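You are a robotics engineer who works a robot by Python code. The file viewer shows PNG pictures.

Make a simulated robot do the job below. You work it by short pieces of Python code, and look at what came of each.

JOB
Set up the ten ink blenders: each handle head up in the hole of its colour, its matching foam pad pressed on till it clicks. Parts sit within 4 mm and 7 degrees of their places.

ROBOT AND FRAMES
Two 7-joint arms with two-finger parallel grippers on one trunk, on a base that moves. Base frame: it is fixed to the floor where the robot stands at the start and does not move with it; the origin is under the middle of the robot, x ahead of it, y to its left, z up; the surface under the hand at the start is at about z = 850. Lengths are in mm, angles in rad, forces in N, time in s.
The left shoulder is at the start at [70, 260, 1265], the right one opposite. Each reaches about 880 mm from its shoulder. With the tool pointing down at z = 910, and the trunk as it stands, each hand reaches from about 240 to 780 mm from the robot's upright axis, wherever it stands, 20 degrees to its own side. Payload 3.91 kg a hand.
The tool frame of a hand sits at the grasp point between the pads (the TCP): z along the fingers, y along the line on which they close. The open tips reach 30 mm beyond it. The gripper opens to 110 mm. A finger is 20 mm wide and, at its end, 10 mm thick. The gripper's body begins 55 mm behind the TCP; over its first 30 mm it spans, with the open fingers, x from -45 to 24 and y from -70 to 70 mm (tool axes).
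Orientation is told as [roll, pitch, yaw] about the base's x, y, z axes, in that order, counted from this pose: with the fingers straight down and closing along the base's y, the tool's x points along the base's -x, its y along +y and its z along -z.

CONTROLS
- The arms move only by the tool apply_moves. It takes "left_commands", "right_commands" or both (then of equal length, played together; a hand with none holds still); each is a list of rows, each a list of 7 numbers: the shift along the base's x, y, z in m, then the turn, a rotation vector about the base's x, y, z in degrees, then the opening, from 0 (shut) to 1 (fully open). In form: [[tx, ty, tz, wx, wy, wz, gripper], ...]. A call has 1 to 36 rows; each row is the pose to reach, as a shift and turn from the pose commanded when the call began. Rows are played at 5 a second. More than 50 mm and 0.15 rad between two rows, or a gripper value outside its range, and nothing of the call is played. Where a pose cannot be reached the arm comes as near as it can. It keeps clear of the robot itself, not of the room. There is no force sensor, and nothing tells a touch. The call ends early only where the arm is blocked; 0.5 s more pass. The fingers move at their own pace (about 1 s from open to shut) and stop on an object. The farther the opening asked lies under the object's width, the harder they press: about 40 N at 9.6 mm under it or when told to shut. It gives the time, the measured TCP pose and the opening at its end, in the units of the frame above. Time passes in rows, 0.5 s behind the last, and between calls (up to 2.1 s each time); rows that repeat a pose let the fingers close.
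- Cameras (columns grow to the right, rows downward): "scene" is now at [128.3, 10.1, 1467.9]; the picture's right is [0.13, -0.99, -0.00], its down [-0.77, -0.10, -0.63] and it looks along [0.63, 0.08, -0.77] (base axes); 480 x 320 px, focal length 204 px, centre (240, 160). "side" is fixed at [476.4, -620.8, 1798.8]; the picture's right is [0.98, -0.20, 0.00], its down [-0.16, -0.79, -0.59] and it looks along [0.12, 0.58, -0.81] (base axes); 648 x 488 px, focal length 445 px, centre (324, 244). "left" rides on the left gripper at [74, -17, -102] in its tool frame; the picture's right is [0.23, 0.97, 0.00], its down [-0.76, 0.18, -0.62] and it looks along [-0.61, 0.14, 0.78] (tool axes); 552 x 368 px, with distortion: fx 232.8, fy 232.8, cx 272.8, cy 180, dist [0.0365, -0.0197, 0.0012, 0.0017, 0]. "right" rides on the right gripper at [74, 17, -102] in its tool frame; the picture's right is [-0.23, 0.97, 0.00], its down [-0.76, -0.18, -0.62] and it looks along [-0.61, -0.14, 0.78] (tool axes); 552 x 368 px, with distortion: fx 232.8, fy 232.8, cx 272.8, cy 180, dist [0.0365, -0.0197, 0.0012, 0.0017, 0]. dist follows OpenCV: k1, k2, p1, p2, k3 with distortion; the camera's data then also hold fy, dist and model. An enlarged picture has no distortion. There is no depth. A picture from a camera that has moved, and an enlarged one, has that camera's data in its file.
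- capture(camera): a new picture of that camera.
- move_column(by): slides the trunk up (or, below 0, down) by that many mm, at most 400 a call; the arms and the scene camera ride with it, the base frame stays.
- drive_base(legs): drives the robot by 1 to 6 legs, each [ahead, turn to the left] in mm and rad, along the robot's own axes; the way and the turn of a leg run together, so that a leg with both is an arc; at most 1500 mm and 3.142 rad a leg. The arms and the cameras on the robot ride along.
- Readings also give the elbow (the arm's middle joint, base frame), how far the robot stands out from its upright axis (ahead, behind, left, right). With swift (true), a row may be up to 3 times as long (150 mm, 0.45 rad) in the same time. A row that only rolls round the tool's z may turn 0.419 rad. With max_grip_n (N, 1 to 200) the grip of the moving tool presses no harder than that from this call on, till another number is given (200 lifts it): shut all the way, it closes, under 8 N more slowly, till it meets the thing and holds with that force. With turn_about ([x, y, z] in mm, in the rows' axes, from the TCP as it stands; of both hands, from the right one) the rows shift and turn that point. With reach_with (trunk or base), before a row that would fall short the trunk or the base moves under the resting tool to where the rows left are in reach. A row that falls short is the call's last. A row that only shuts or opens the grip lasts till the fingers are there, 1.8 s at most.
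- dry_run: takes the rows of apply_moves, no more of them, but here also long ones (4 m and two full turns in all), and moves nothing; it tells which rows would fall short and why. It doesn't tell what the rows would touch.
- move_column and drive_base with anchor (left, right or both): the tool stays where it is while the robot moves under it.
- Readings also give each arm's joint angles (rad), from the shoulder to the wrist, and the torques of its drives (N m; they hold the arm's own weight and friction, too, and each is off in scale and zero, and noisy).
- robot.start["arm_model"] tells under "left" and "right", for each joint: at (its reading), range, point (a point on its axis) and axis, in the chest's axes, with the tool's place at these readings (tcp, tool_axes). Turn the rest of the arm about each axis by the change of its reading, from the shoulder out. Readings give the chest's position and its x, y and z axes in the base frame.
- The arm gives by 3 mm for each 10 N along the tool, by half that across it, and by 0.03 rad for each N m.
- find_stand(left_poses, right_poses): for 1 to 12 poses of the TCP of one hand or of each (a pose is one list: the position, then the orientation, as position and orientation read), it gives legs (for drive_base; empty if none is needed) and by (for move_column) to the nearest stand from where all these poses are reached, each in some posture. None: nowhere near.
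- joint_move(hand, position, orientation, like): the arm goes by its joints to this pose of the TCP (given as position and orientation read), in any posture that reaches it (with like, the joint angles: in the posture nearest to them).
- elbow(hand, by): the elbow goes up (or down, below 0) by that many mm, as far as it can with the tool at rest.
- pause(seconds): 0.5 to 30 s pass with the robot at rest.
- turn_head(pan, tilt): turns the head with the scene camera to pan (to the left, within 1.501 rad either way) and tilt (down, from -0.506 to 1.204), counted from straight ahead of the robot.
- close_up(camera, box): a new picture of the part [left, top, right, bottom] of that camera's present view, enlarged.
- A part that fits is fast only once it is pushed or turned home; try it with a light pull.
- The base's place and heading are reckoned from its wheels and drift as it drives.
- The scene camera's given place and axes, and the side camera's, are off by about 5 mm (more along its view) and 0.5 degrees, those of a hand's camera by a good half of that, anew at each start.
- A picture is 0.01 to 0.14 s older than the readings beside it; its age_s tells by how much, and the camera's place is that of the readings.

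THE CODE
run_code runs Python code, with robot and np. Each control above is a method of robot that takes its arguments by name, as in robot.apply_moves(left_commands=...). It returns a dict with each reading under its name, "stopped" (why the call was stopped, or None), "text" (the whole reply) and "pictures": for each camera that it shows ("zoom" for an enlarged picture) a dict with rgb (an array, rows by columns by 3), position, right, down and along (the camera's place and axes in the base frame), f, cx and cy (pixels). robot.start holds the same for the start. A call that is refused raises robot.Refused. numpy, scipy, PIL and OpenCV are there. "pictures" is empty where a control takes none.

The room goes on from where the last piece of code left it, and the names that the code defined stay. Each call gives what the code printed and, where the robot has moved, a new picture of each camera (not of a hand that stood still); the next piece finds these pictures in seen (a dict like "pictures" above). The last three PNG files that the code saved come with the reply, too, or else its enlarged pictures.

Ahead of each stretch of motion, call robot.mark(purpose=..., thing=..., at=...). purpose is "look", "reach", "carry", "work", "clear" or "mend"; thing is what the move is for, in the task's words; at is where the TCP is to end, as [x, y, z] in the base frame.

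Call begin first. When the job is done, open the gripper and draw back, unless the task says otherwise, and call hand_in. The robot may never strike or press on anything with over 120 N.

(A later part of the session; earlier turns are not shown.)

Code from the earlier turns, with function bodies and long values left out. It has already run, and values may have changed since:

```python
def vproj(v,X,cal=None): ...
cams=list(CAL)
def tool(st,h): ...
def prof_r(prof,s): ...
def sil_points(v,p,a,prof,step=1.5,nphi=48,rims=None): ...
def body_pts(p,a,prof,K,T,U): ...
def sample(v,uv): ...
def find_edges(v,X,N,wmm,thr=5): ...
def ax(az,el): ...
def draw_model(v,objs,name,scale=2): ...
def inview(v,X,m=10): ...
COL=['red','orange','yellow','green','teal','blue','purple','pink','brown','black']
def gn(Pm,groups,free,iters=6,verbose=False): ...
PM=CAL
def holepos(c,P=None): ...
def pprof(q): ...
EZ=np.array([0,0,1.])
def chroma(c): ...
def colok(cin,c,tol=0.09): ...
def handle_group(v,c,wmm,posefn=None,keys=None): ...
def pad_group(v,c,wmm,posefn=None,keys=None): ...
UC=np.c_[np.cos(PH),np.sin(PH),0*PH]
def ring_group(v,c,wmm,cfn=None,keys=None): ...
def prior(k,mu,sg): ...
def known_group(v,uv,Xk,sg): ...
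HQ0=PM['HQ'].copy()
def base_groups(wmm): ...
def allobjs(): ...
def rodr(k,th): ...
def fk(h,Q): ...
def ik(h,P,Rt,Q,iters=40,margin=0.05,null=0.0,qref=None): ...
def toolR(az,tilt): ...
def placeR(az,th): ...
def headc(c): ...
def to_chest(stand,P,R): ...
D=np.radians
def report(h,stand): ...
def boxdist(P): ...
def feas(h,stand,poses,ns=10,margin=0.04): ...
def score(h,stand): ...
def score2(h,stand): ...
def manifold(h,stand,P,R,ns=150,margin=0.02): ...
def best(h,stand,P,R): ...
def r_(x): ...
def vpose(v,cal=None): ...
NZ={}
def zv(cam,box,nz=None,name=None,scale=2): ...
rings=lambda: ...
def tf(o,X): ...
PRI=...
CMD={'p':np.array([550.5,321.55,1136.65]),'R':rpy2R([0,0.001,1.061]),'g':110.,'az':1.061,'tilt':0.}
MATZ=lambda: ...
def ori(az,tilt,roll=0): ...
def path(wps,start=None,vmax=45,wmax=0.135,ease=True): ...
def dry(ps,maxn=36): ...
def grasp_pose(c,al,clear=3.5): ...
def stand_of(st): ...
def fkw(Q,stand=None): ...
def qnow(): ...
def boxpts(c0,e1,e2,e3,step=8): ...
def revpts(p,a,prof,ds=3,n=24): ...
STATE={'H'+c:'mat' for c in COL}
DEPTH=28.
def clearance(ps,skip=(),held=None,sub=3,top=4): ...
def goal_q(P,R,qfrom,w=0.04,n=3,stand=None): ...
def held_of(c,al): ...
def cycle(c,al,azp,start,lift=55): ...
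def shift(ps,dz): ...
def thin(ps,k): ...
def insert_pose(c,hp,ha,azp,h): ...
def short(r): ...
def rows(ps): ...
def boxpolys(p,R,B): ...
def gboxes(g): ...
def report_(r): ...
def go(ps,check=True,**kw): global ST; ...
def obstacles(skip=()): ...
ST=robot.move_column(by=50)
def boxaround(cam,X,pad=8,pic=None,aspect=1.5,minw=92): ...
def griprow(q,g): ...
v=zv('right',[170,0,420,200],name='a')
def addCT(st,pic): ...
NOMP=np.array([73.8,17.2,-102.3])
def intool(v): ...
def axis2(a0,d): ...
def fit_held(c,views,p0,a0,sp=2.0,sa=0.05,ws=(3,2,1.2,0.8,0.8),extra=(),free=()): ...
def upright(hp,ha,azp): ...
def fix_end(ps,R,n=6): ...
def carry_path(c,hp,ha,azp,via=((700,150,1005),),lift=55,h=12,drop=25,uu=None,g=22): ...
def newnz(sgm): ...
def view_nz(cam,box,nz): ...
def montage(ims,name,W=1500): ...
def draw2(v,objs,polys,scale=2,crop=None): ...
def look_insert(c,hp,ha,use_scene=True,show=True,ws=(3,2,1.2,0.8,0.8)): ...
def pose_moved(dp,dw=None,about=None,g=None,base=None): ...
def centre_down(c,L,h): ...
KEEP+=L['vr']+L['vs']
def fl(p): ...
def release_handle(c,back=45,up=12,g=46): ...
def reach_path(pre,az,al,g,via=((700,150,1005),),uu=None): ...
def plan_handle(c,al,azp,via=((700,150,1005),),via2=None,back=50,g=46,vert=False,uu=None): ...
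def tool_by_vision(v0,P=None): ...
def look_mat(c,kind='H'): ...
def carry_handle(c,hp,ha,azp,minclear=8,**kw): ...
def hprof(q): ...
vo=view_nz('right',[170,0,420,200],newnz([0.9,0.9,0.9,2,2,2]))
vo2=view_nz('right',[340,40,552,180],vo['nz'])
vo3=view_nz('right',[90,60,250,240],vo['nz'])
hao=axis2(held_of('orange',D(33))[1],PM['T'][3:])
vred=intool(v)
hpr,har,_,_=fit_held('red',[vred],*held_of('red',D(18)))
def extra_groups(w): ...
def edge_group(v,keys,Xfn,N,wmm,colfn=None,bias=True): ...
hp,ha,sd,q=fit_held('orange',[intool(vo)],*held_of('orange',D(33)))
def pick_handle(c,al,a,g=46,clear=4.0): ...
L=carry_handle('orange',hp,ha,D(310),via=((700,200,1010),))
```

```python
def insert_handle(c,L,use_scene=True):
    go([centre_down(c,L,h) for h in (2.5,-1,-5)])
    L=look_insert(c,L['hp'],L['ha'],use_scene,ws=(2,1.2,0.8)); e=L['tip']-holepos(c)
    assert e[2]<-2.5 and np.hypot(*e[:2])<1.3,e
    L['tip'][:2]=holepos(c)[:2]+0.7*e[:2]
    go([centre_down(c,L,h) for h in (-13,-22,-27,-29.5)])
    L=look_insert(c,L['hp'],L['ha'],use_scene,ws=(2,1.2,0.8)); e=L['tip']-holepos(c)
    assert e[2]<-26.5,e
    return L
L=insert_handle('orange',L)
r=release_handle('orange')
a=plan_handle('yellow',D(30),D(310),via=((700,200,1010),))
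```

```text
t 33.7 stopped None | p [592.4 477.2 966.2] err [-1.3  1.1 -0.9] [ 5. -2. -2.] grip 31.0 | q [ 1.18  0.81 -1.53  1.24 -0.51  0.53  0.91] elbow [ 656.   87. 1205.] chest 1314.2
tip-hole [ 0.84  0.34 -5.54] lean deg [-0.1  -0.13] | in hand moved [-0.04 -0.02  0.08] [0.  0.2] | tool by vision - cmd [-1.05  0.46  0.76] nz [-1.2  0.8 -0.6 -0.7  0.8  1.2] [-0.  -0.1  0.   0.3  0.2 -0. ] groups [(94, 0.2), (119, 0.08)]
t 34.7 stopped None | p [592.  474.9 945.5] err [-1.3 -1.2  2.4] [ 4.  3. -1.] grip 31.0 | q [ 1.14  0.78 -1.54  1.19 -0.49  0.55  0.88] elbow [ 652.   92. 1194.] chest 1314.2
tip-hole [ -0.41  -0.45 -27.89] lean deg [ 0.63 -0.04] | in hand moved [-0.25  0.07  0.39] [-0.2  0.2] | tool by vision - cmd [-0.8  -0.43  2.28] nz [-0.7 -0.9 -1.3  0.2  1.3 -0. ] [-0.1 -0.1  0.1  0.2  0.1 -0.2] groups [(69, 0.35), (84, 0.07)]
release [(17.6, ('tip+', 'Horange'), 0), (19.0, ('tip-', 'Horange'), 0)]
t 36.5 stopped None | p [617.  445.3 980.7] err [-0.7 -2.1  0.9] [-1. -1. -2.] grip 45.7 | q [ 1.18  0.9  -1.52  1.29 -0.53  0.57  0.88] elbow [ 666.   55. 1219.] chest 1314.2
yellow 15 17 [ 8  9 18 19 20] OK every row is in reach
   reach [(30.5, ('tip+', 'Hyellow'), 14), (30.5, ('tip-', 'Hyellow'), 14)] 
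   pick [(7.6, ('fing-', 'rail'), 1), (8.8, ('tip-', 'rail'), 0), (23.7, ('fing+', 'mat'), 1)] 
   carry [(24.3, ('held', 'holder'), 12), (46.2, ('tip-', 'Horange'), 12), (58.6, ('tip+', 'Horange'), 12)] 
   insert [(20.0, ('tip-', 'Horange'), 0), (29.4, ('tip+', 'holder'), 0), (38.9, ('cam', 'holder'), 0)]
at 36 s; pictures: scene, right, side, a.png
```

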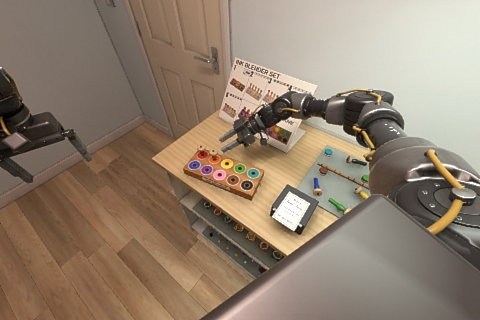

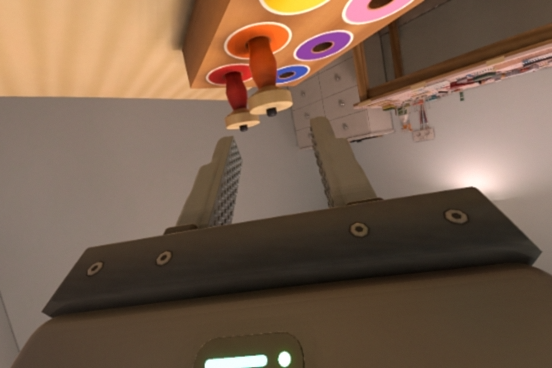

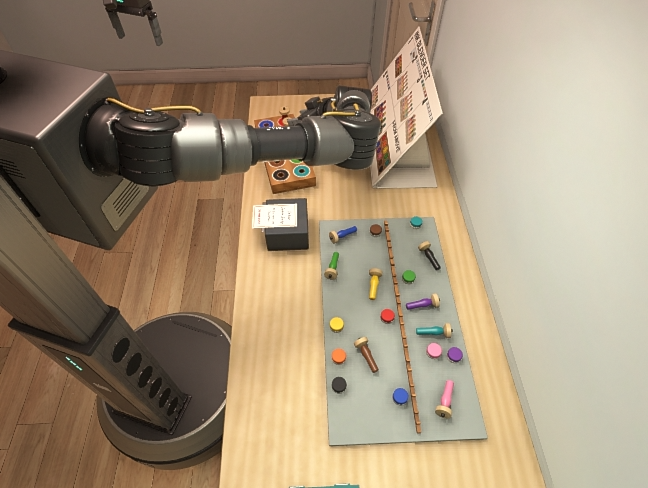

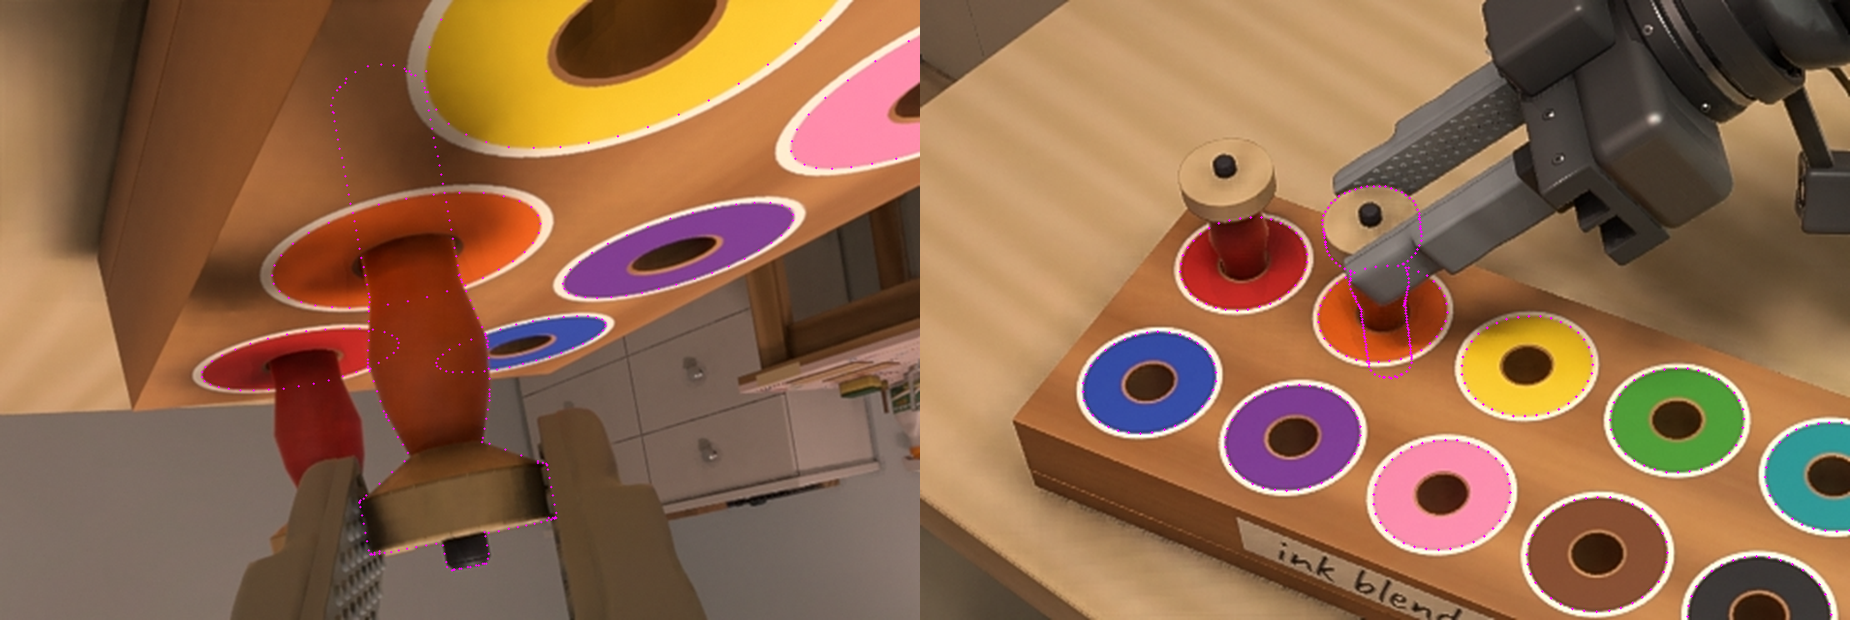

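```python
CMD['p']=CMD['p']+[-0.3,0,0.2]
a=plan_handle('yellow',D(30),D(310),via=((700,200,1010),),g=44)
hp,ha=pick_handle('yellow',D(30),a,g=44)
L=carry_handle('yellow',hp,ha,D(310),via=((700,200,1010),))
```

```text
yellow 15 17 [ 8  9 18 19 20] OK every row is in reach
   reach [(30.0, ('tip+', 'Hyellow'), 14), (30.0, ('tip-', 'Hyellow'), 14)] 
   pick [(7.7, ('fing-', 'rail'), 1), (9.8, ('tip-', 'rail'), 1), (23.7, ('fing+', 'mat'), 1)] 
   carry [(24.3, ('held', 'holder'), 12), (46.2, ('tip-', 'Horange'), 12), (58.6, ('tip+', 'Horange'), 12)] 
   insert [(20.0, ('tip-', 'Horange'), 0), (29.4, ('tip+', 'holder'), 0), (38.9, ('cam', 'holder'), 0)]
t 39.9 stopped None | p [732.6 -21.2 935.7] err [ 0.6  0.8 -1. ] [-0.  1.  4.] grip 44.6 | q [ 1.6   1.24 -2.24  1.48 -1.46  0.11  1.63] elbow [ 686.  -65. 1303.] chest 1317.6
look yellow edges 180 median 0.08 tool by vision - cmd [-0.31  3.27 -0.26] nz [ 1.   1.1 -1.2  0.   0.4  1.7]
t 41.7 stopped None | p [722.7 -45.7 892.2] err [-0.7  1.1 -1.9] [-0.  1.  2.] grip 30.7 | q [ 1.47  1.25 -2.24  1.47 -1.33  0.08  1.63] elbow [ 686.  -70. 1286.] chest 1317.6
held [57.15 -0.12 64.1 ] [-0.79   0.001 -0.613] plan [56.4 -0.  63.8] [-0.798  0.    -0.603] (178, 0.065) head [ 1.3 -0.1 20.8]
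carry 17 [(17.3, ('held', 'holder'), 12), (41.2, ('tip-', 'Horange'), 12), (54.8, ('tip+', 'Horange'), 12)]
t 45.6 stopped None | p [594.  420.6 979.6] err [ 0.1 -0.5  0. ] [6. 2. 0.] grip 30.7 | q [ 1.42  0.95 -1.96  1.49 -0.27  0.47  1.09] elbow [ 678.   49. 1266.] chest 1314.8
tip-hole [ 0.45 -0.11  6.11] lean deg [ 0.05 -0.19] | in hand moved [ 0.22  0.08 -0.44] [-0.  -0.2] | tool by vision - cmd [ 0.4  -0.19  0.92] nz [-1.7  0.2 -0.5  0.3  1.8 -0.4] [-0.  -0.1  0.1  0.3  0.1 -0.2] groups [(98, 0.14), (153, 0.09)]
at 46 s; pictures: scene, right, side, a.png
```

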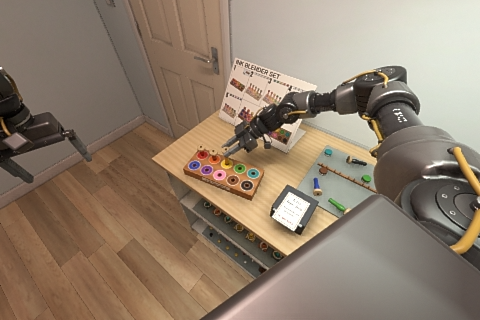

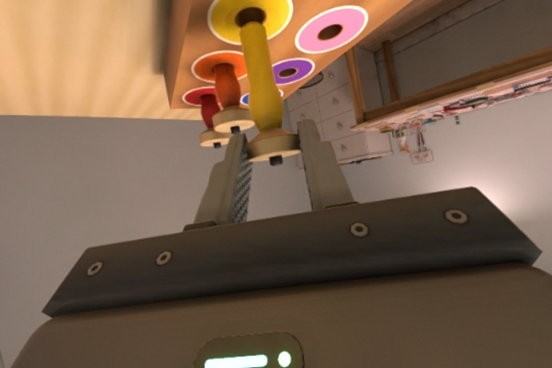

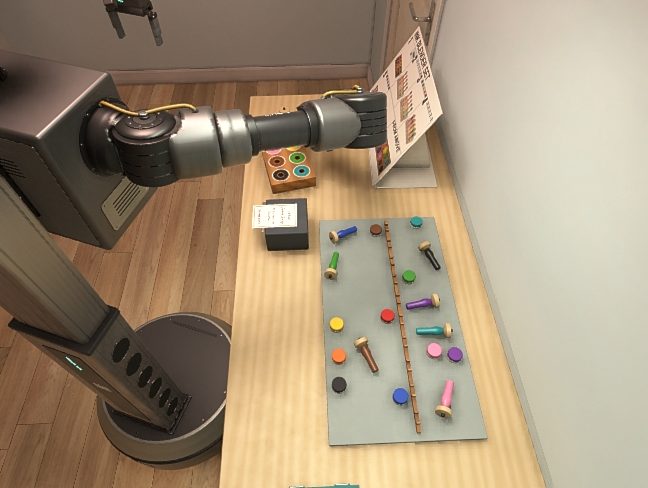

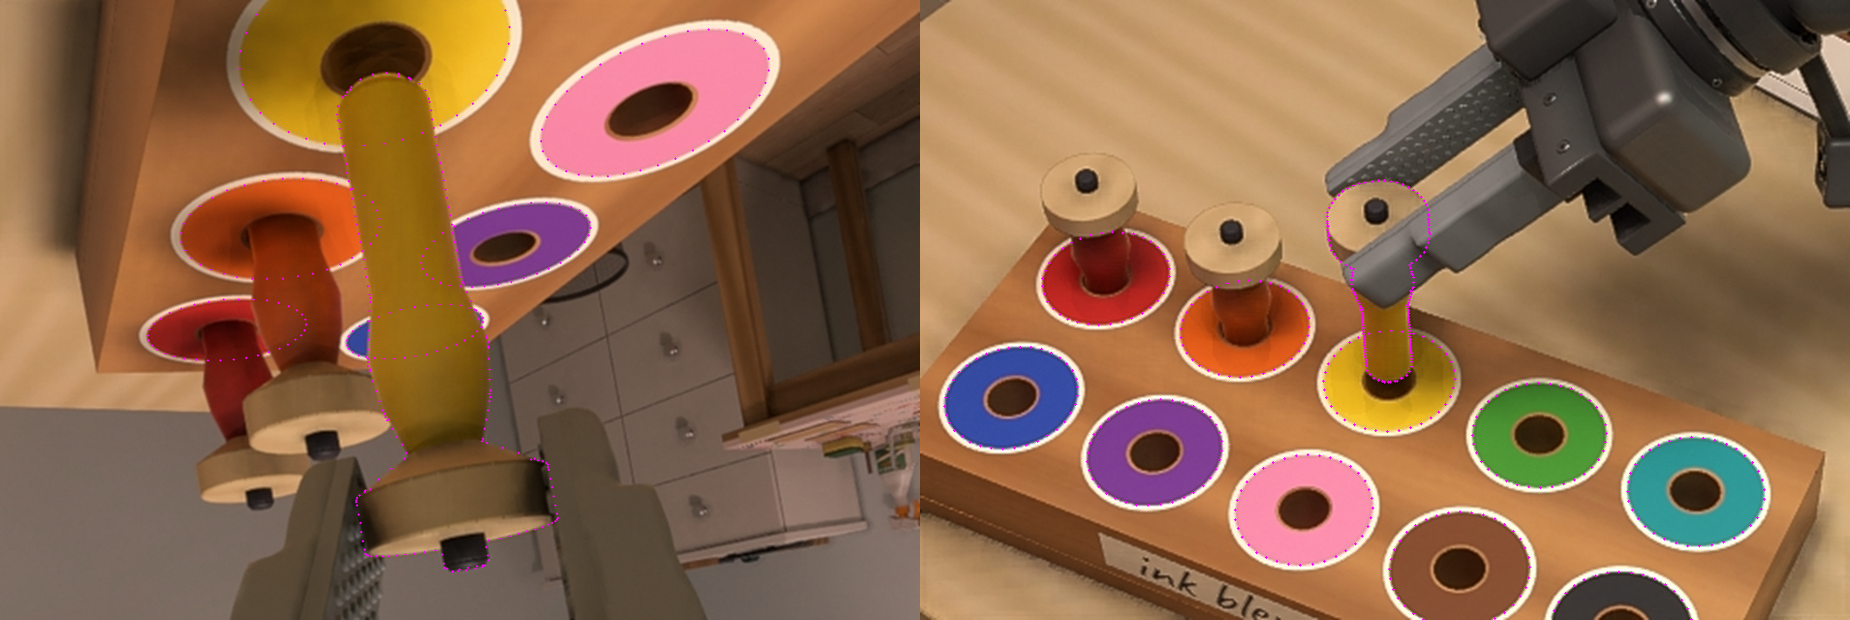

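```python
def arm_clear(q=None):
    _,_,Ps=fkw(qnow() if q is None else q); Ps=Ps[0]; O=obstacles(); out=[]
    S=np.vstack([np.linspace(Ps[3],Ps[4],8),np.linspace(Ps[4],Ps[5],3)])
    for k in('board','wall','printer'): out.append((k,round(float(np.linalg.norm(O[k][:,None]-S[None],axis=2).min()-60))))
    return out,Ps[4].round(),Ps[5].round()
print(arm_clear())
L=insert_handle('yellow',L)
r=release_handle('yellow'); print(arm_clear())
a=plan_handle('green',D(28),D(310),via=((690,150,1010),))
```

```text
([('board', 156), ('wall', 277), ('printer', 173)], array([ 695.,  251., 1150.]), array([ 690.,  305., 1096.]))
t 46.6 stopped None | p [590.4 420.9 969.8] err [-2.9 -0.6  1.3] [ 1. -1.  2.] grip 30.7 | q [ 1.4   0.93 -1.96  1.48 -0.27  0.46  1.08] elbow [ 677.   51. 1256.] chest 1314.8
tip-hole [-0.44  0.11 -5.18] lean deg [-0.49  0.47] | in hand moved [-0.08 -0.07  0.08] [ 0.1 -0.3] | tool by vision - cmd [-0.43  0.25  0.83] nz [ 0.5  0.3 -0.7  0.7 -0.5 -0.6] [-0.  -0.1 -0.1  0.2  0.  -0.2] groups [(101, 0.25), (138, 0.08)]
t 47.8 stopped None | p [594.8 420.3 945.8] err [ 0.4 -0.5  1.8] [ 4. -4.  2.] grip 30.7 | q [ 1.34  0.92 -1.95  1.43 -0.22  0.48  1.06] elbow [ 674.   54. 1246.] chest 1315.6
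tip-hole [ -0.5   -0.52 -28.18] lean deg [ 0.1  -0.36] | in hand moved [ 0.04 -0.02 -0.04] [-0.   0.1] | tool by vision - cmd [-0.83 -0.64  2.11] nz [ 0.2  0.9 -0.1 -1.2  0.5  0.2] [-0.1 -0.2  0.4  0.3  0.2 -0.1] groups [(61, 0.43), (101, 0.07)]
release [(16.8, ('tip+', 'Hyellow'), 0), (16.8, ('tip-', 'Hyellow'), 0)]
t 49.2 stopped None | p [618.  393.  984.5] err [ 0.6 -0.4  1.2] [-1. -2. -2.] grip 45.8 | q [ 1.42  1.01 -1.95  1.49 -0.31  0.52  1.04] elbow [ 682.   25. 1274.] chest 1314.8
([('board', 134), ('wall', 267), ('printer', 176)], array([ 714.,  225., 1157.]), array([ 713.,  278., 1101.]))
green 20 22 [10 11 22 23 24] OK every row is in reach
   reach [(27.5, ('tip-', 'Hgreen'), 18), (30.3, ('tip+', 'Hgreen'), 19)] 
   pick [(24.2, ('fing+', 'mat'), 1), (24.2, ('fing-', 'mat'), 1), (60.1, ('box', 'Pyellow'), 1)] 
   carry [(24.4, ('held', 'holder'), 17), (46.0, ('tip-', 'Hyellow'), 17), (58.4, ('tip+', 'Hyellow'), 17)] 
   insert [(20.1, ('tip-', 'Hyellow'), 0), (29.4, ('tip+', 'holder'), 0), (39.6, ('fing-', 'Hyellow'), 0)]
at 49 s; pictures: scene, right, side, a.png
```

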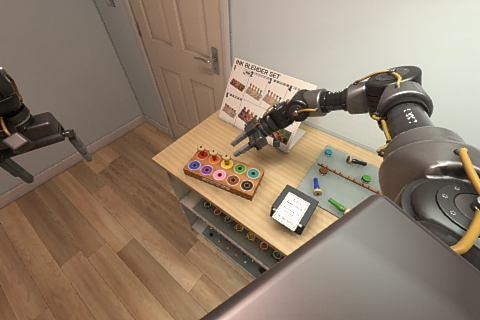

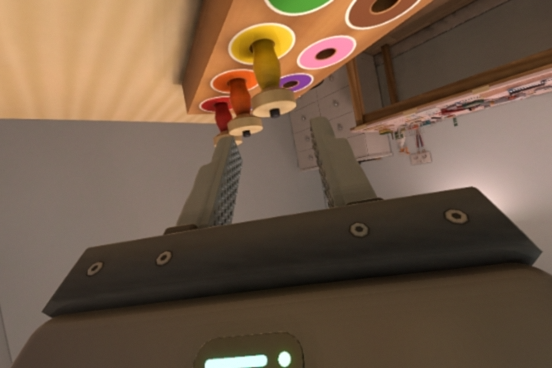

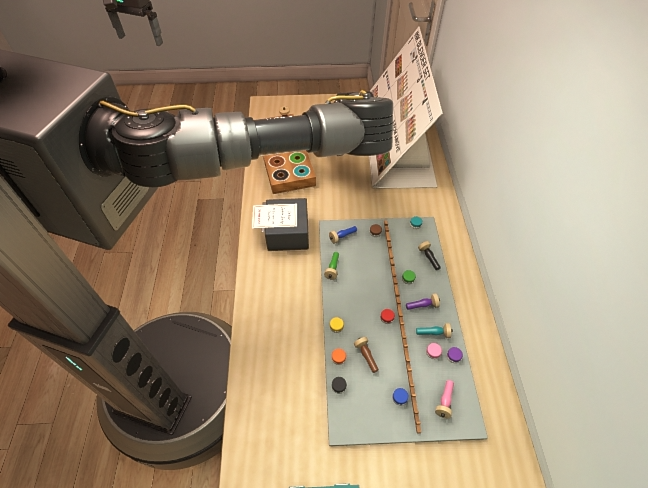

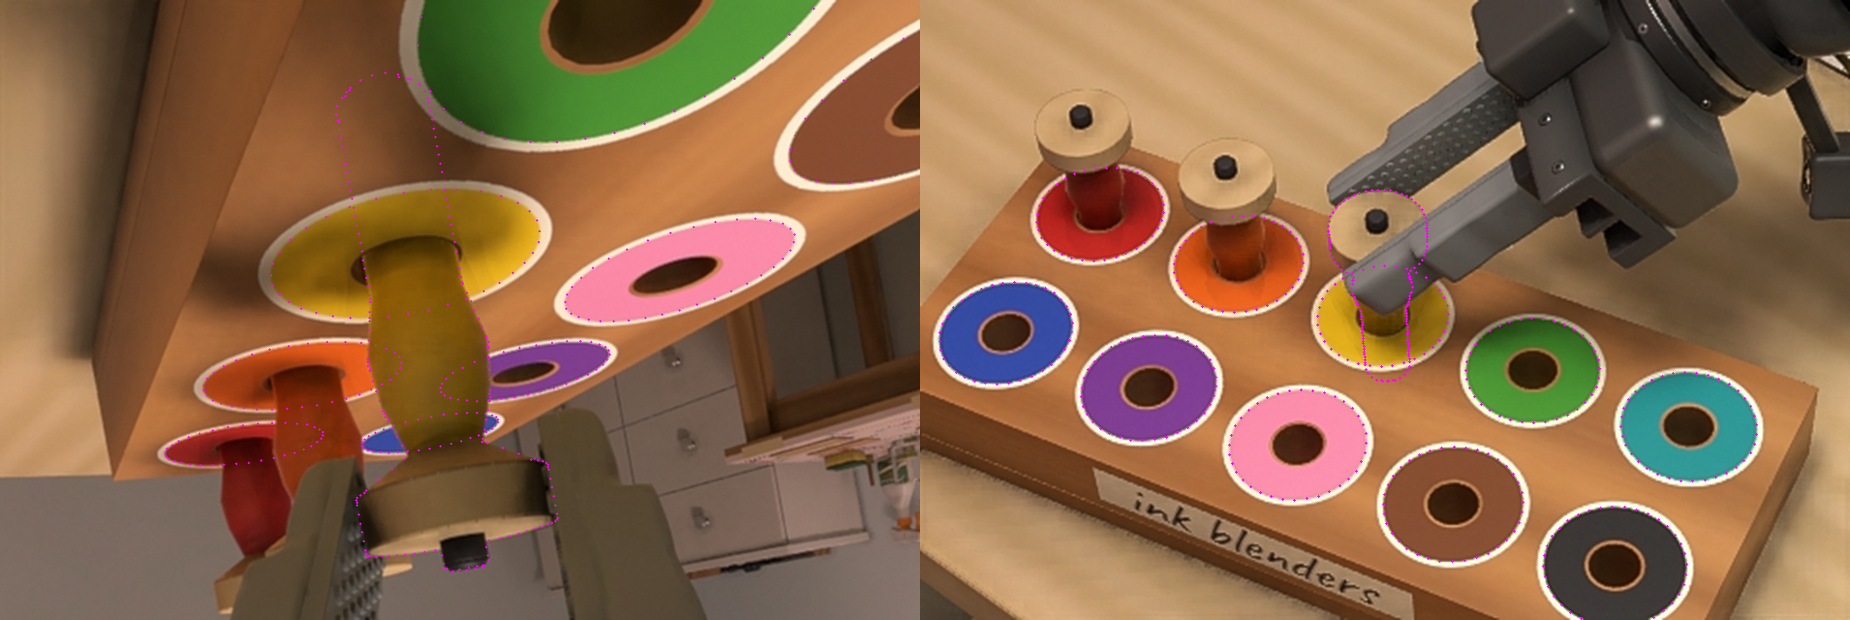

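```python
hp,ha=pick_handle('green',D(28),a)
L=carry_handle('green',hp,ha,D(310),via=((690,150,1010),))
```

```text
t 53.7 stopped None | p [597.4 -67.5 937.3] err [ 0.9  0.3 -0.5] [ 1. -1. -5.] grip 45.8 | q [ 1.82  2.42 -2.2   2.26 -0.83 -0.27 -2.  ] elbow [ 421. -374. 1232.] chest 1315.5
look green edges 180 median 0.09 tool by vision - cmd [-0.66 -1.01  0.93] nz [-1.9 -0.6 -0.1  0.5 -1.6 -0.8]
t 55.5 stopped None | p [605.5 -47.8 894.3] err [-0.5 -1.8  0.6] [-1.  2. -5.] grip 30.8 | q [ 1.96  2.37 -2.39  2.16 -0.77 -0.34 -2.06] elbow [ 442. -355. 1196.] chest 1315.5
held [58.19 -0.09 62.15] [-0.821 -0.    -0.571] plan [57.9  0.  61.6] [-0.819 -0.    -0.573] (147, 0.082) head [ 0.1 -0.1 21.8]
carry 23 [(16.9, ('held', 'holder'), 18), (41.4, ('tip-', 'Hyellow'), 18), (55.0, ('tip+', 'Hyellow'), 18)]
t 60.6 stopped None | p [598.5 360.3 976.5] err [-1.1 -1.3 -1.9] [-4. -3.  1.] grip 30.8 | q [ 1.15  1.11 -1.58  1.6  -0.46  0.46  0.92] elbow [ 679.  -25. 1234.] chest 1315.0
tip-hole [ 0.32 -0.06  3.59] lean deg [ 0.1  -0.04] | in hand moved [ 0.11  0.07 -0.08] [0.  0.3] | tool by vision - cmd [ 0.19  0.45 -1.29] nz [-1.   0.3  0.9  0.4 -1.   1.1] [-0.1 -0.2  0.3  0.2  0.2 -0.2] groups [(53, 0.16), (63, 0.1)]
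at 61 s; pictures: scene, right, side, a.png
```

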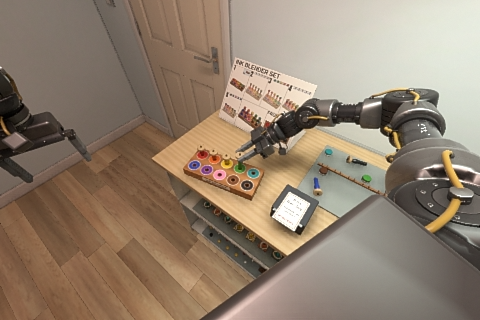

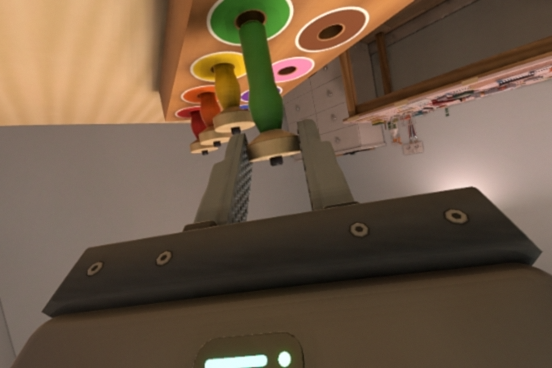

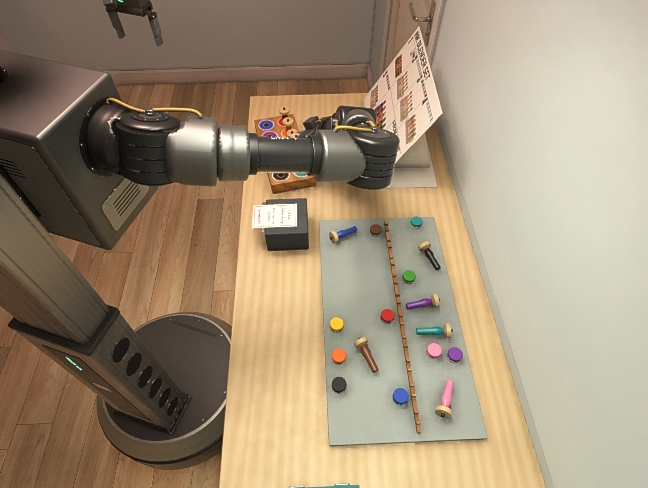

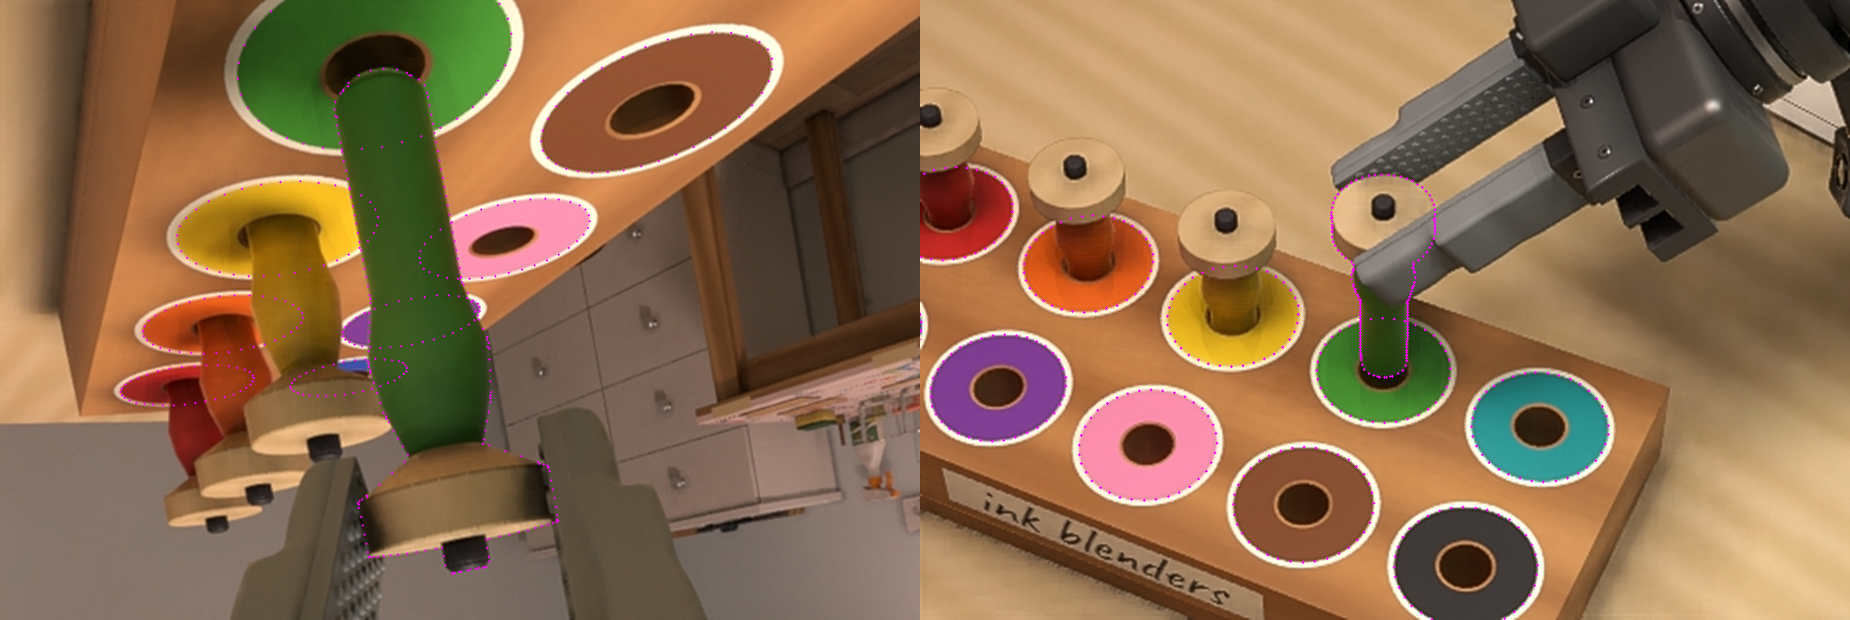

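```python
L=insert_handle('green',L)
r=release_handle('green')
def track(ps,q0=None,null=0.03):
    q=(qnow() if q0 is None else q0)[None]; st=stand_of(ST); out=[];er=[]
    for x in ps:
        P,R=to_chest(st,x['p'][None],x['R'][None]); q,e,_=ik('right',P,R,q,12,0.005,null); out.append(q[0].copy()); er.append(e[0])
    return np.array(out),np.array(er)
for al_ in (10,13,16):
    a=plan_handle('teal',D(al_),D(310),via=((735,60,1000),),g=44,vert=True,back=48)
    Q,er=track(a); print('   q',Q[-1].round(2),er.max().round(1),arm_clear(Q[-1]),min(arm_clear(q)[0][1][1] for q in Q[-8:]))
```

```text
t 61.7 stopped None | p [597.9 361.3 969.6] err [-1.2 -0.4 -0.2] [-3. -3.  1.] grip 30.8 | q [ 1.14  1.1  -1.58  1.59 -0.45  0.46  0.91] elbow [ 677.  -17. 1231.] chest 1315.0
tip-hole [-0.51  0.3  -3.87] lean deg [ 0.07 -0.2 ] | in hand moved [-0.1  -0.01  0.17] [0.  0.2] | tool by vision - cmd [-0.21  0.57 -0.15] nz [-0.8  0.1  0.4  0.   0.1  1.2] [ 0.  -0.  -0.1  0.2  0.2 -0.1] groups [(42, 0.2), (57, 0.07)]
t 62.7 stopped None | p [598.8 361.3 945.2] err [-0.5 -0.5  0.9] [3. 2. 4.] grip 30.8 | q [ 1.09  1.08 -1.59  1.53 -0.42  0.48  0.88] elbow [ 676.  -14. 1218.] chest 1315.1
tip-hole [ -0.95   0.39 -27.47] lean deg [ 0.14 -0.21] | in hand moved [ 0.04  0.09 -0.05] [-0.1 -0. ] | tool by vision - cmd [-0.92  0.53  1.81] nz [ 1.7 -0.2 -0.8 -0.  -5.   0.5] [-0.  -0.1  0.1  0.2  0.1 -0.1] groups [(44, 0.48), (55, 0.07)]
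release [(17.2, ('tip-', 'Hgreen'), 0), (17.5, ('tip+', 'Hgreen'), 0)]
t 64.2 stopped None | p [622.5 332.1 982.2] err [-0.5 -1.5  0.1] [-1. -1.  3.] grip 45.9 | q [ 1.17  1.18 -1.61  1.59 -0.47  0.53  0.88] elbow [ 682.  -47. 1247.] chest 1314.8
teal 22 25 [11 12 25 26 27] OK every row is in reach
   reach [(24.0, ('tip-', 'Hteal'), 21), (25.2, ('tip+', 'Hteal'), 21)] 
   pick [(7.0, ('tip-', 'Ppurple'), 1), (11.6, ('fing-', 'Ppurple'), 1), (25.8, ('fing+', 'Hpurple'), 1)] 
   carry [(24.3, ('held', 'holder'), 20), (42.7, ('tip-', 'Hgreen'), 20), (49.3, ('held', 'Hblue'), 12)] 
   insert [(10.8, ('cam', 'mat'), 0), (19.7, ('tip-', 'Hgreen'), 0), (29.9, ('tip+', 'holder'), 0)]
   q [ 0.88  1.46 -1.73  0.49 -1.21  0.76  1.96] 0.0 ([('board', 362), ('wall', 40), ('printer', 349)], array([ 878., -194., 1188.]), array([ 877., -244., 1129.])) 40
teal 22 25 [11 12 25 26 27] OK every row is in reach
   reach [(24.0, ('tip-', 'Hteal'), 21), (25.1, ('tip+', 'Hteal'), 21)] 
   pick [(7.0, ('tip-', 'Ppurple'), 1), (11.3, ('fing-', 'Ppurple'), 1), (26.3, ('fing+', 'Hpurple'), 1)] 
   carry [(24.3, ('held', 'holder'), 20), (43.1, ('tip-', 'Hgreen'), 20), (48.5, ('held', 'Hblue'), 12)] 
   insert [(18.1, ('cam', 'mat'), 0), (19.7, ('tip-', 'Hgreen'), 0), (29.7, ('tip+', 'holder'), 0)]
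   q [ 0.97  1.36 -2.13  0.34 -1.13  1.08  2.01] 0.0 ([('board', 347), ('wall', 30), ('printer', 316)], array([ 882., -182., 1169.]), array([ 888., -246., 1127.])) 30
teal 22 25 [11 12 25 26 27] OK every row is in reach
   reach [(23.9, ('wrist', 'wall'), 21), (24.0, ('tip-', 'Hteal'), 21)] 
   pick [(7.0, ('tip-', 'Ppurple'), 1), (10.9, ('fing-', 'Ppurple'), 1), (23.6, ('wrist', 'wall'), 0)] 
   carry [(24.3, ('held', 'holder'), 20), (43.6, ('tip-', 'Hgreen'), 20), (47.8, ('held', 'Hblue'), 12)] 
   insert [(19.8, ('tip-', 'Hgreen'), 0), (25.6, ('cam', 'mat'), 0), (29.5, ('tip+', 'holder'), 0)]
   q [ 0.99  1.33 -2.34  0.35 -0.95  1.25  2.17] 0.0 ([('board', 346), ('wall', 19), ('printer', 311)], array([ 879., -182., 1160.]), array([ 898., -249., 1125.])) 19
at 64 s; pictures: scene, right, side, a.png
```

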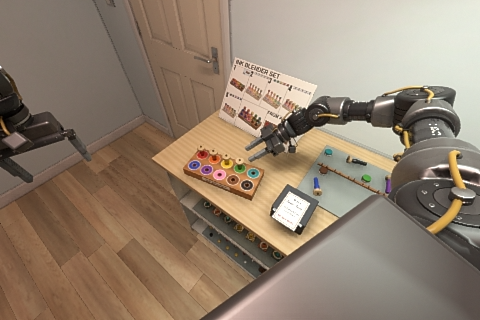

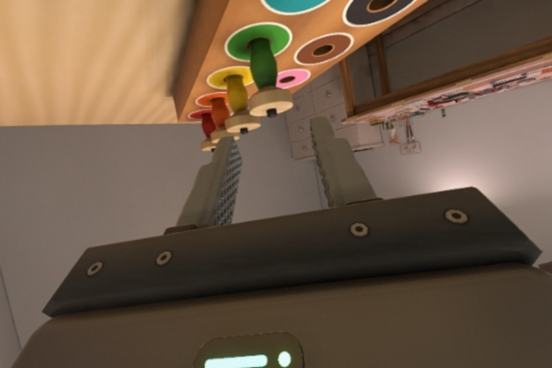

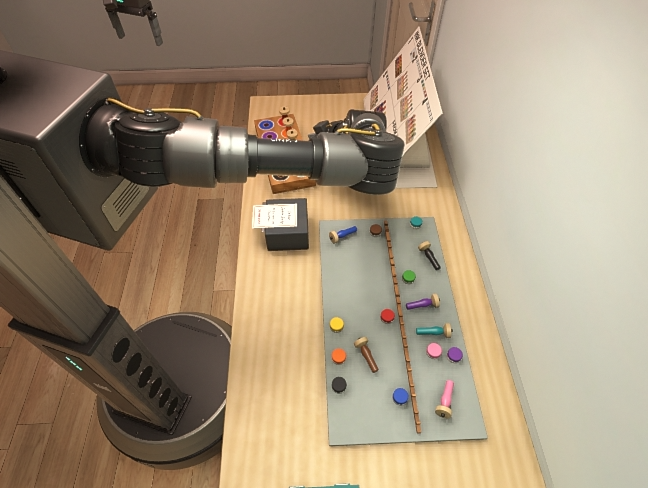

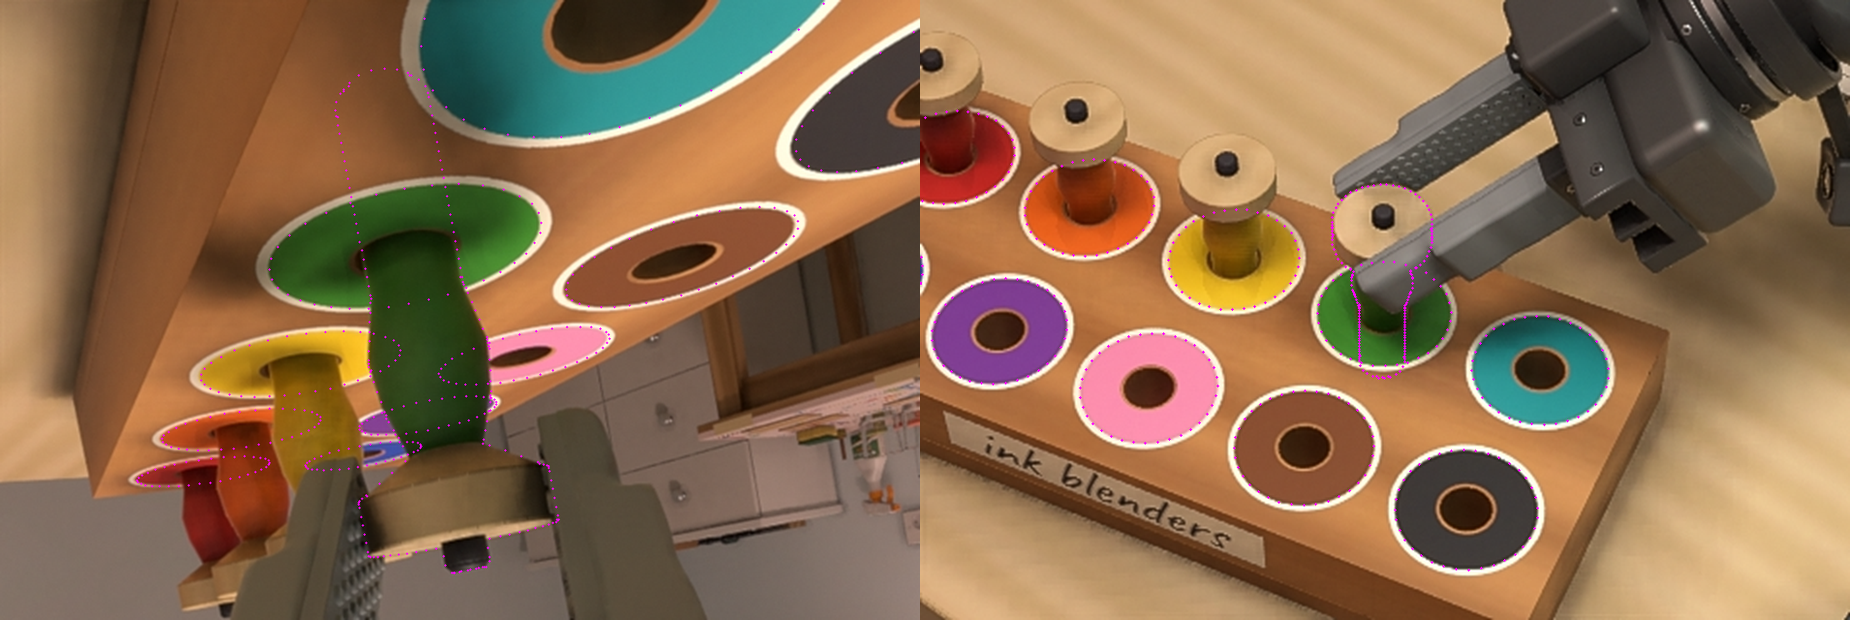

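```python
a=plan_handle('teal',D(12),D(310),via=((735,60,1000),),g=44,vert=True,back=48)
hp,ha=pick_handle('teal',D(12),a,g=44); print(arm_clear())
L=carry_handle('teal',hp,ha,D(310),via=((735,60,1000),))
```

```text
teal 22 25 [11 12 25 26 27] OK every row is in reach
   reach [(24.0, ('tip-', 'Hteal'), 21), (25.2, ('tip+', 'Hteal'), 21)] 
   pick [(7.0, ('tip-', 'Ppurple'), 1), (11.4, ('fing-', 'Ppurple'), 1), (26.1, ('fing+', 'Hpurple'), 1)] 
   carry [(24.3, ('held', 'holder'), 20), (43.0, ('tip-', 'Hgreen'), 20), (48.8, ('held', 'Hblue'), 12)] 
   insert [(15.7, ('cam', 'mat'), 0), (19.7, ('tip-', 'Hgreen'), 0), (29.8, ('tip+', 'holder'), 0)]
t 69.6 stopped None | p [ 845.1 -237.7  941.9] err [-0.4 -0.8  0. ] [2. 1. 3.] grip 43.8 | q [ 0.96  1.39 -2.    0.38 -1.19  0.96  1.96] elbow [ 665. -136. 1250.] chest 1315.0
look teal edges 160 median 0.16 tool by vision - cmd [-1.25  1.14  0.29] nz [-0.   0.1  0.   0.7 -0.4 -0.8]
t 71.5 stopped None | p [ 844.3 -237.8  893.6] err [-1.9 -0.3 -0.6] [3. 3. 3.] grip 30.7 | q [ 0.71  1.31 -1.93  0.35 -0.91  1.06  2.19] elbow [ 660. -130. 1215.] chest 1315.0
held [67.37 -1.11 43.67] [-0.945  0.014 -0.326] plan [66.8  0.  42.4] [-0.945  0.    -0.326] (144, 0.163) head [ 0.6 -0.1 20.6]
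([('board', 348), ('wall', 32), ('printer', 294)], array([ 869., -185., 1125.]), array([ 887., -246., 1080.]))
carry 25 [(17.4, ('held', 'holder'), 20), (38.9, ('tip-', 'Hgreen'), 20), (46.8, ('held', 'Hblue'), 12)]
t 77.3 stopped None | p [601.8 304.9 971.7] err [-3.   2.2 -1.4] [ 3. -3. -1.] grip 30.7 | q [ 1.1   1.22 -1.84  1.58  0.09  0.73  1.01] elbow [ 678.  -67. 1238.] chest 1316.4
tip-hole [-2.28  1.64  3.65] lean deg [ 1.42 -1.39] | in hand moved [0.45 0.19 0.49] [-0.3  2. ] | tool by vision - cmd [-1.91  1.5  -0.78] nz [-2.  -1.3  0.3  1.5  3.5  5.6] [ 0.1 -0.  -0.1  0.1  0.5 -0.1] groups [(50, 0.28), (36, 0.07)]
at 77 s; pictures: scene, right, side, a.png
```

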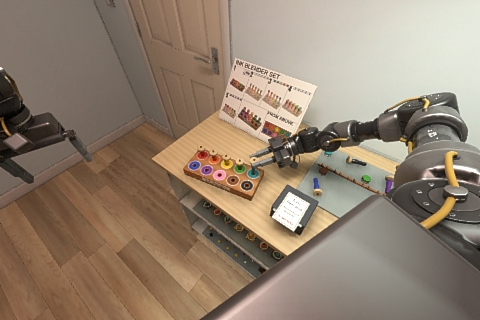

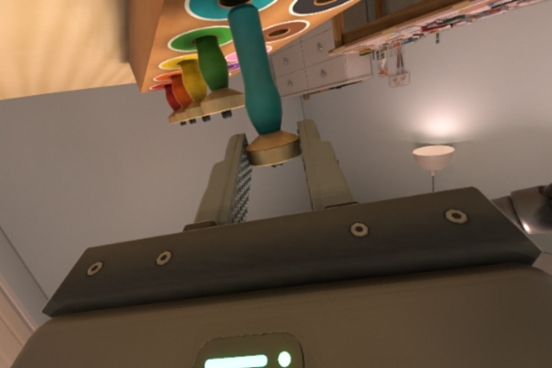

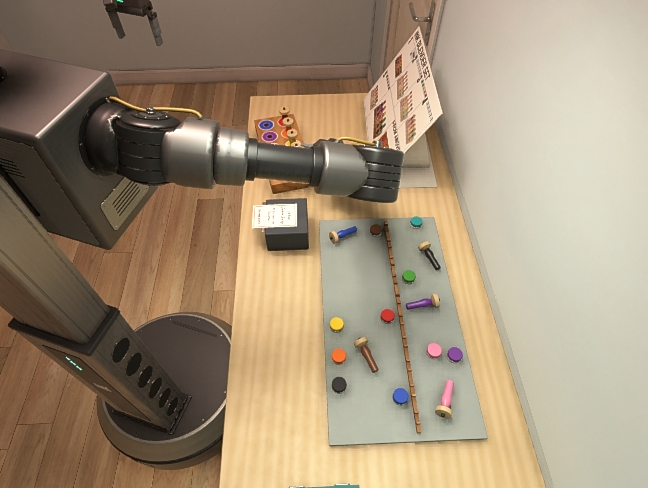

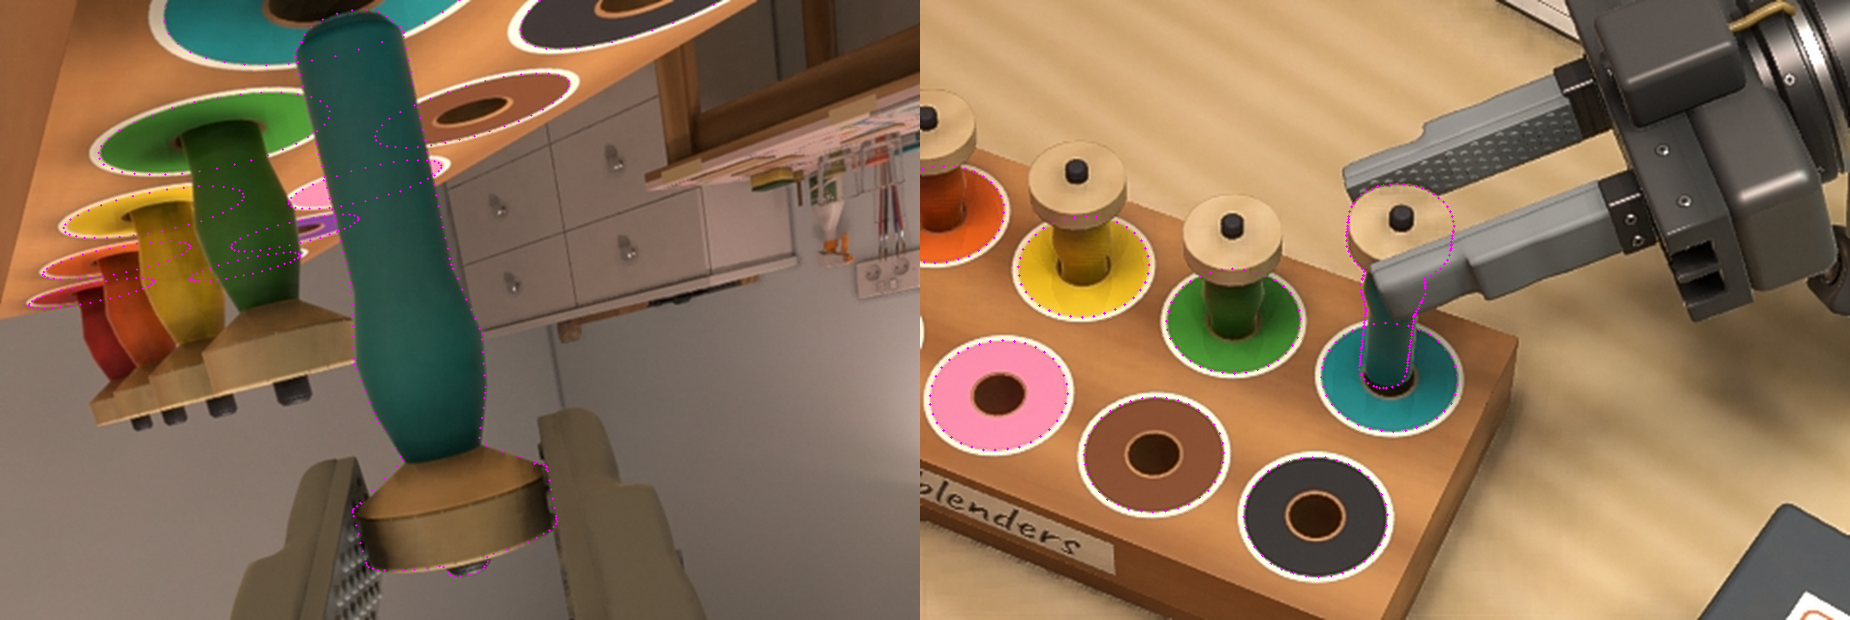

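```python
OCC={'bodies':[],'tool':None}
def set_occ(extra=(),skip=(),toolpose=None):
    B=[]
    for k in COL:
        if STATE['H'+k]=='in' and 'H'+k not in skip:
            pr=hprof(PM['HQ'])+[0,1.0]
            if STATE['P'+k]=='in': pr=np.vstack([pr[:8],[(92,17.5)]])
            B.append((holepos(k)-[0,0,DEPTH],EZ,pr,'H'+k))
    OCC['bodies']=B+list(extra); OCC['tool']=toolpose
def visible(v,X,own=None,intoolframe=False):
    C=vpose(v)[1]; d=C-X; n=np.linalg.norm(d,axis=1); d=d/n[:,None]; tt=np.arange(1.5,170,1.5); Q=X[:,None]+d[:,None]*tt[None,:,None]; live=tt[None]<n[:,None]-25; ok=np.ones(len(X),bool)
    if not intoolframe:
        for p,a,prof,nm in OCC['bodies']:
            if nm==own: continue
            W=Q-p; s_=W@a; rr=np.sqrt(np.maximum((W*W).sum(-1)-s_**2,0)); ok&=~((rr<prof_r(prof,s_))&live).any(1)
    if OCC['tool'] is not None:
        p,R,g=OCC['tool']; W=Q if intoolframe else (Q-p)@R
        for k,(lo,hi) in gboxes(g+2.5).items():
            if k in('cam','wrist','box') and v['cam']=='right': continue
            ok&=~(((W>lo)&(W<hi)).all(-1)&live).any(1)
    return ok
def handle_group(v,c,wmm,posefn=None,keys=None,smin=-1,smax=99):
    posefn=posefn or (lambda P:(P['H'+c][:3],ax(*P['H'+c][3:]))); keys=keys or ['H'+c]
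    p,a=posefn(PM)
    if not inview(v,p+a*40,-60): return None
    prof=hprof(PM['HQ']); K,T,U,N=sil_points(v,p,a,prof); X=body_pts(p,a,prof,K,T,U); s_=(X-p)@a
    ok=visible(v,X,'H'+c,v['p0'] is NOMP)&(s_>smin)&(s_<smax)
    if ok.sum()<8: return None
    K,T,U,N=K[ok],T[ok],U[ok],N[ok]
    def colfn(cin,cout): return np.where(K<5,colok(cin,c,0.16),np.where(K<8,colok(cin,'wood',0.10),colok(cin,'black',0.12)))
    return edge_group(v,keys+['HQ'],lambda P:body_pts(*posefn(P),hprof(P['HQ']),K,T,U),N,wmm,colfn)
def ring_group(v,c,wmm):
    if not inview(v,holepos(c),-60): return None
    X=holepos(c)+UC*PM['BQ'][2]; ok=visible(v,X)&(((X-vpose(v)[1])@vpose(v)[0])[:,2]>30)
    if ok.sum()<8: return None
    u=UC[ok]
    return edge_group(v,['B','BQ'],lambda P:holepos(c,P)+u*P['BQ'][2],u,wmm,lambda ci,co:colok(ci,c,0.15)&(co.sum(-1)>ci.sum(-1)))
def look_insert(c,hp,ha,use_scene=True,show=True,ws=(3,2,1.2,0.8,0.8)):
    p,R=tool(ST,'right'); k1=newnz([0.9,0.9,0.9,2,2,2]); k2=newnz([0.8,0.8,0.8,2,2,2])
    vh=[view_nz('right',[150,0,400,180],k1)]; vr=[view_nz('right',[130,0,410,100],k1)]
    tipw=p+R@hp; vs=[]
    if use_scene: vs=[view_nz('scene',boxaround('scene',np.array([tipw+[0,0,85],tipw-[0,0,30],holepos(c)]),pad=10),k2)]
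    v0=vh[0]
    def pf(P):
        pt,Rt=tool_by_vision(v0,P); return pt+Rt@P['T'][:3],Rt@axis2(ha,P['T'][3:])
    PM['T']=np.r_[hp,0,0.]; pr=prior('T',PM['T'].copy(),[1,1,1,0.02,0.02])
    for w in ws:
        tip,a=pf(PM); set_occ([(tip,a,hprof(PM['HQ'])+[0,0.7],'H'+c)],toolpose=(*tool_by_vision(v0),ST['right_grip_width'])); smin=holepos(c)[2]-tip[2]+1
        G=[ring_group(v,k,w) for v in vr+vs for k in COL]+[handle_group(v,c,w,pf,['T',k1],smin) for v in vs]+[handle_group(intool(v0),c,min(w,1.5),lambda P:(P['T'][:3],axis2(ha,P['T'][3:])),['T'],smin)]
        G=[g for g in G if g]; sd=gn(PM,G+[pr,NZ[k1],NZ[k2]],['T',k1,k2],3)
    tip,a=pf(PM); hp2,ha2=PM['T'][:3].copy(),axis2(ha,PM['T'][3:]); pt,Rt=tool_by_vision(v0); OCC.update(bodies=[],tool=None)
    print('tip-hole',(tip-holepos(c)).round(2),'lean deg',np.degrees(a[:2]).round(2),'| in hand moved',(hp2-hp).round(2),np.degrees(PM['T'][3:]).round(1),'| tool by vision - cmd',(pt-CMD['p']).round(2),'nz',PM[k1].round(1),PM[k2].round(1),'groups',[(len(g[1](PM)),round(float(np.median(np.abs(g[1](PM)))),2)) for g in G[-2:]])
    if show:
        ob=[(tip,a,hprof(PM['HQ']))]; montage([draw2(v,ob,rings()) for v in vh+vs],'a')
    return dict(tip=tip,a=a,hp=hp2,ha=ha2,pt=pt,Rt=Rt,vh=vh,vr=vr,vs=vs)
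L=look_insert('teal',hp,ha)
L=look_insert('teal',L['hp'],L['ha'])
```

```text
tip-hole [-2.11  1.39  3.74] lean deg [ 1.2  -1.25] | in hand moved [0.42 0.2  0.4 ] [-0.2  1.7] | tool by vision - cmd [-1.81  1.27 -0.75] nz [-1.8 -1.2  0.1  0.9  2.7  5. ] [ 0.1 -0.  -0.2  0.2  0.5 -0.1] groups [(60, 0.43), (74, 0.12)]
tip-hole [-2.2   1.47  3.7 ] lean deg [ 1.41 -1.41] | in hand moved [-0.01  0.01  0.13] [-0.1  0.2] | tool by vision - cmd [-1.82  1.22 -0.76] nz [-1.7 -1.3  0.1  0.6  2.1  4.6] [ 0.1 -0.  -0.1  0.2  0.5 -0. ] groups [(56, 0.42), (74, 0.12)]
at 77 s; pictures: a.png
```

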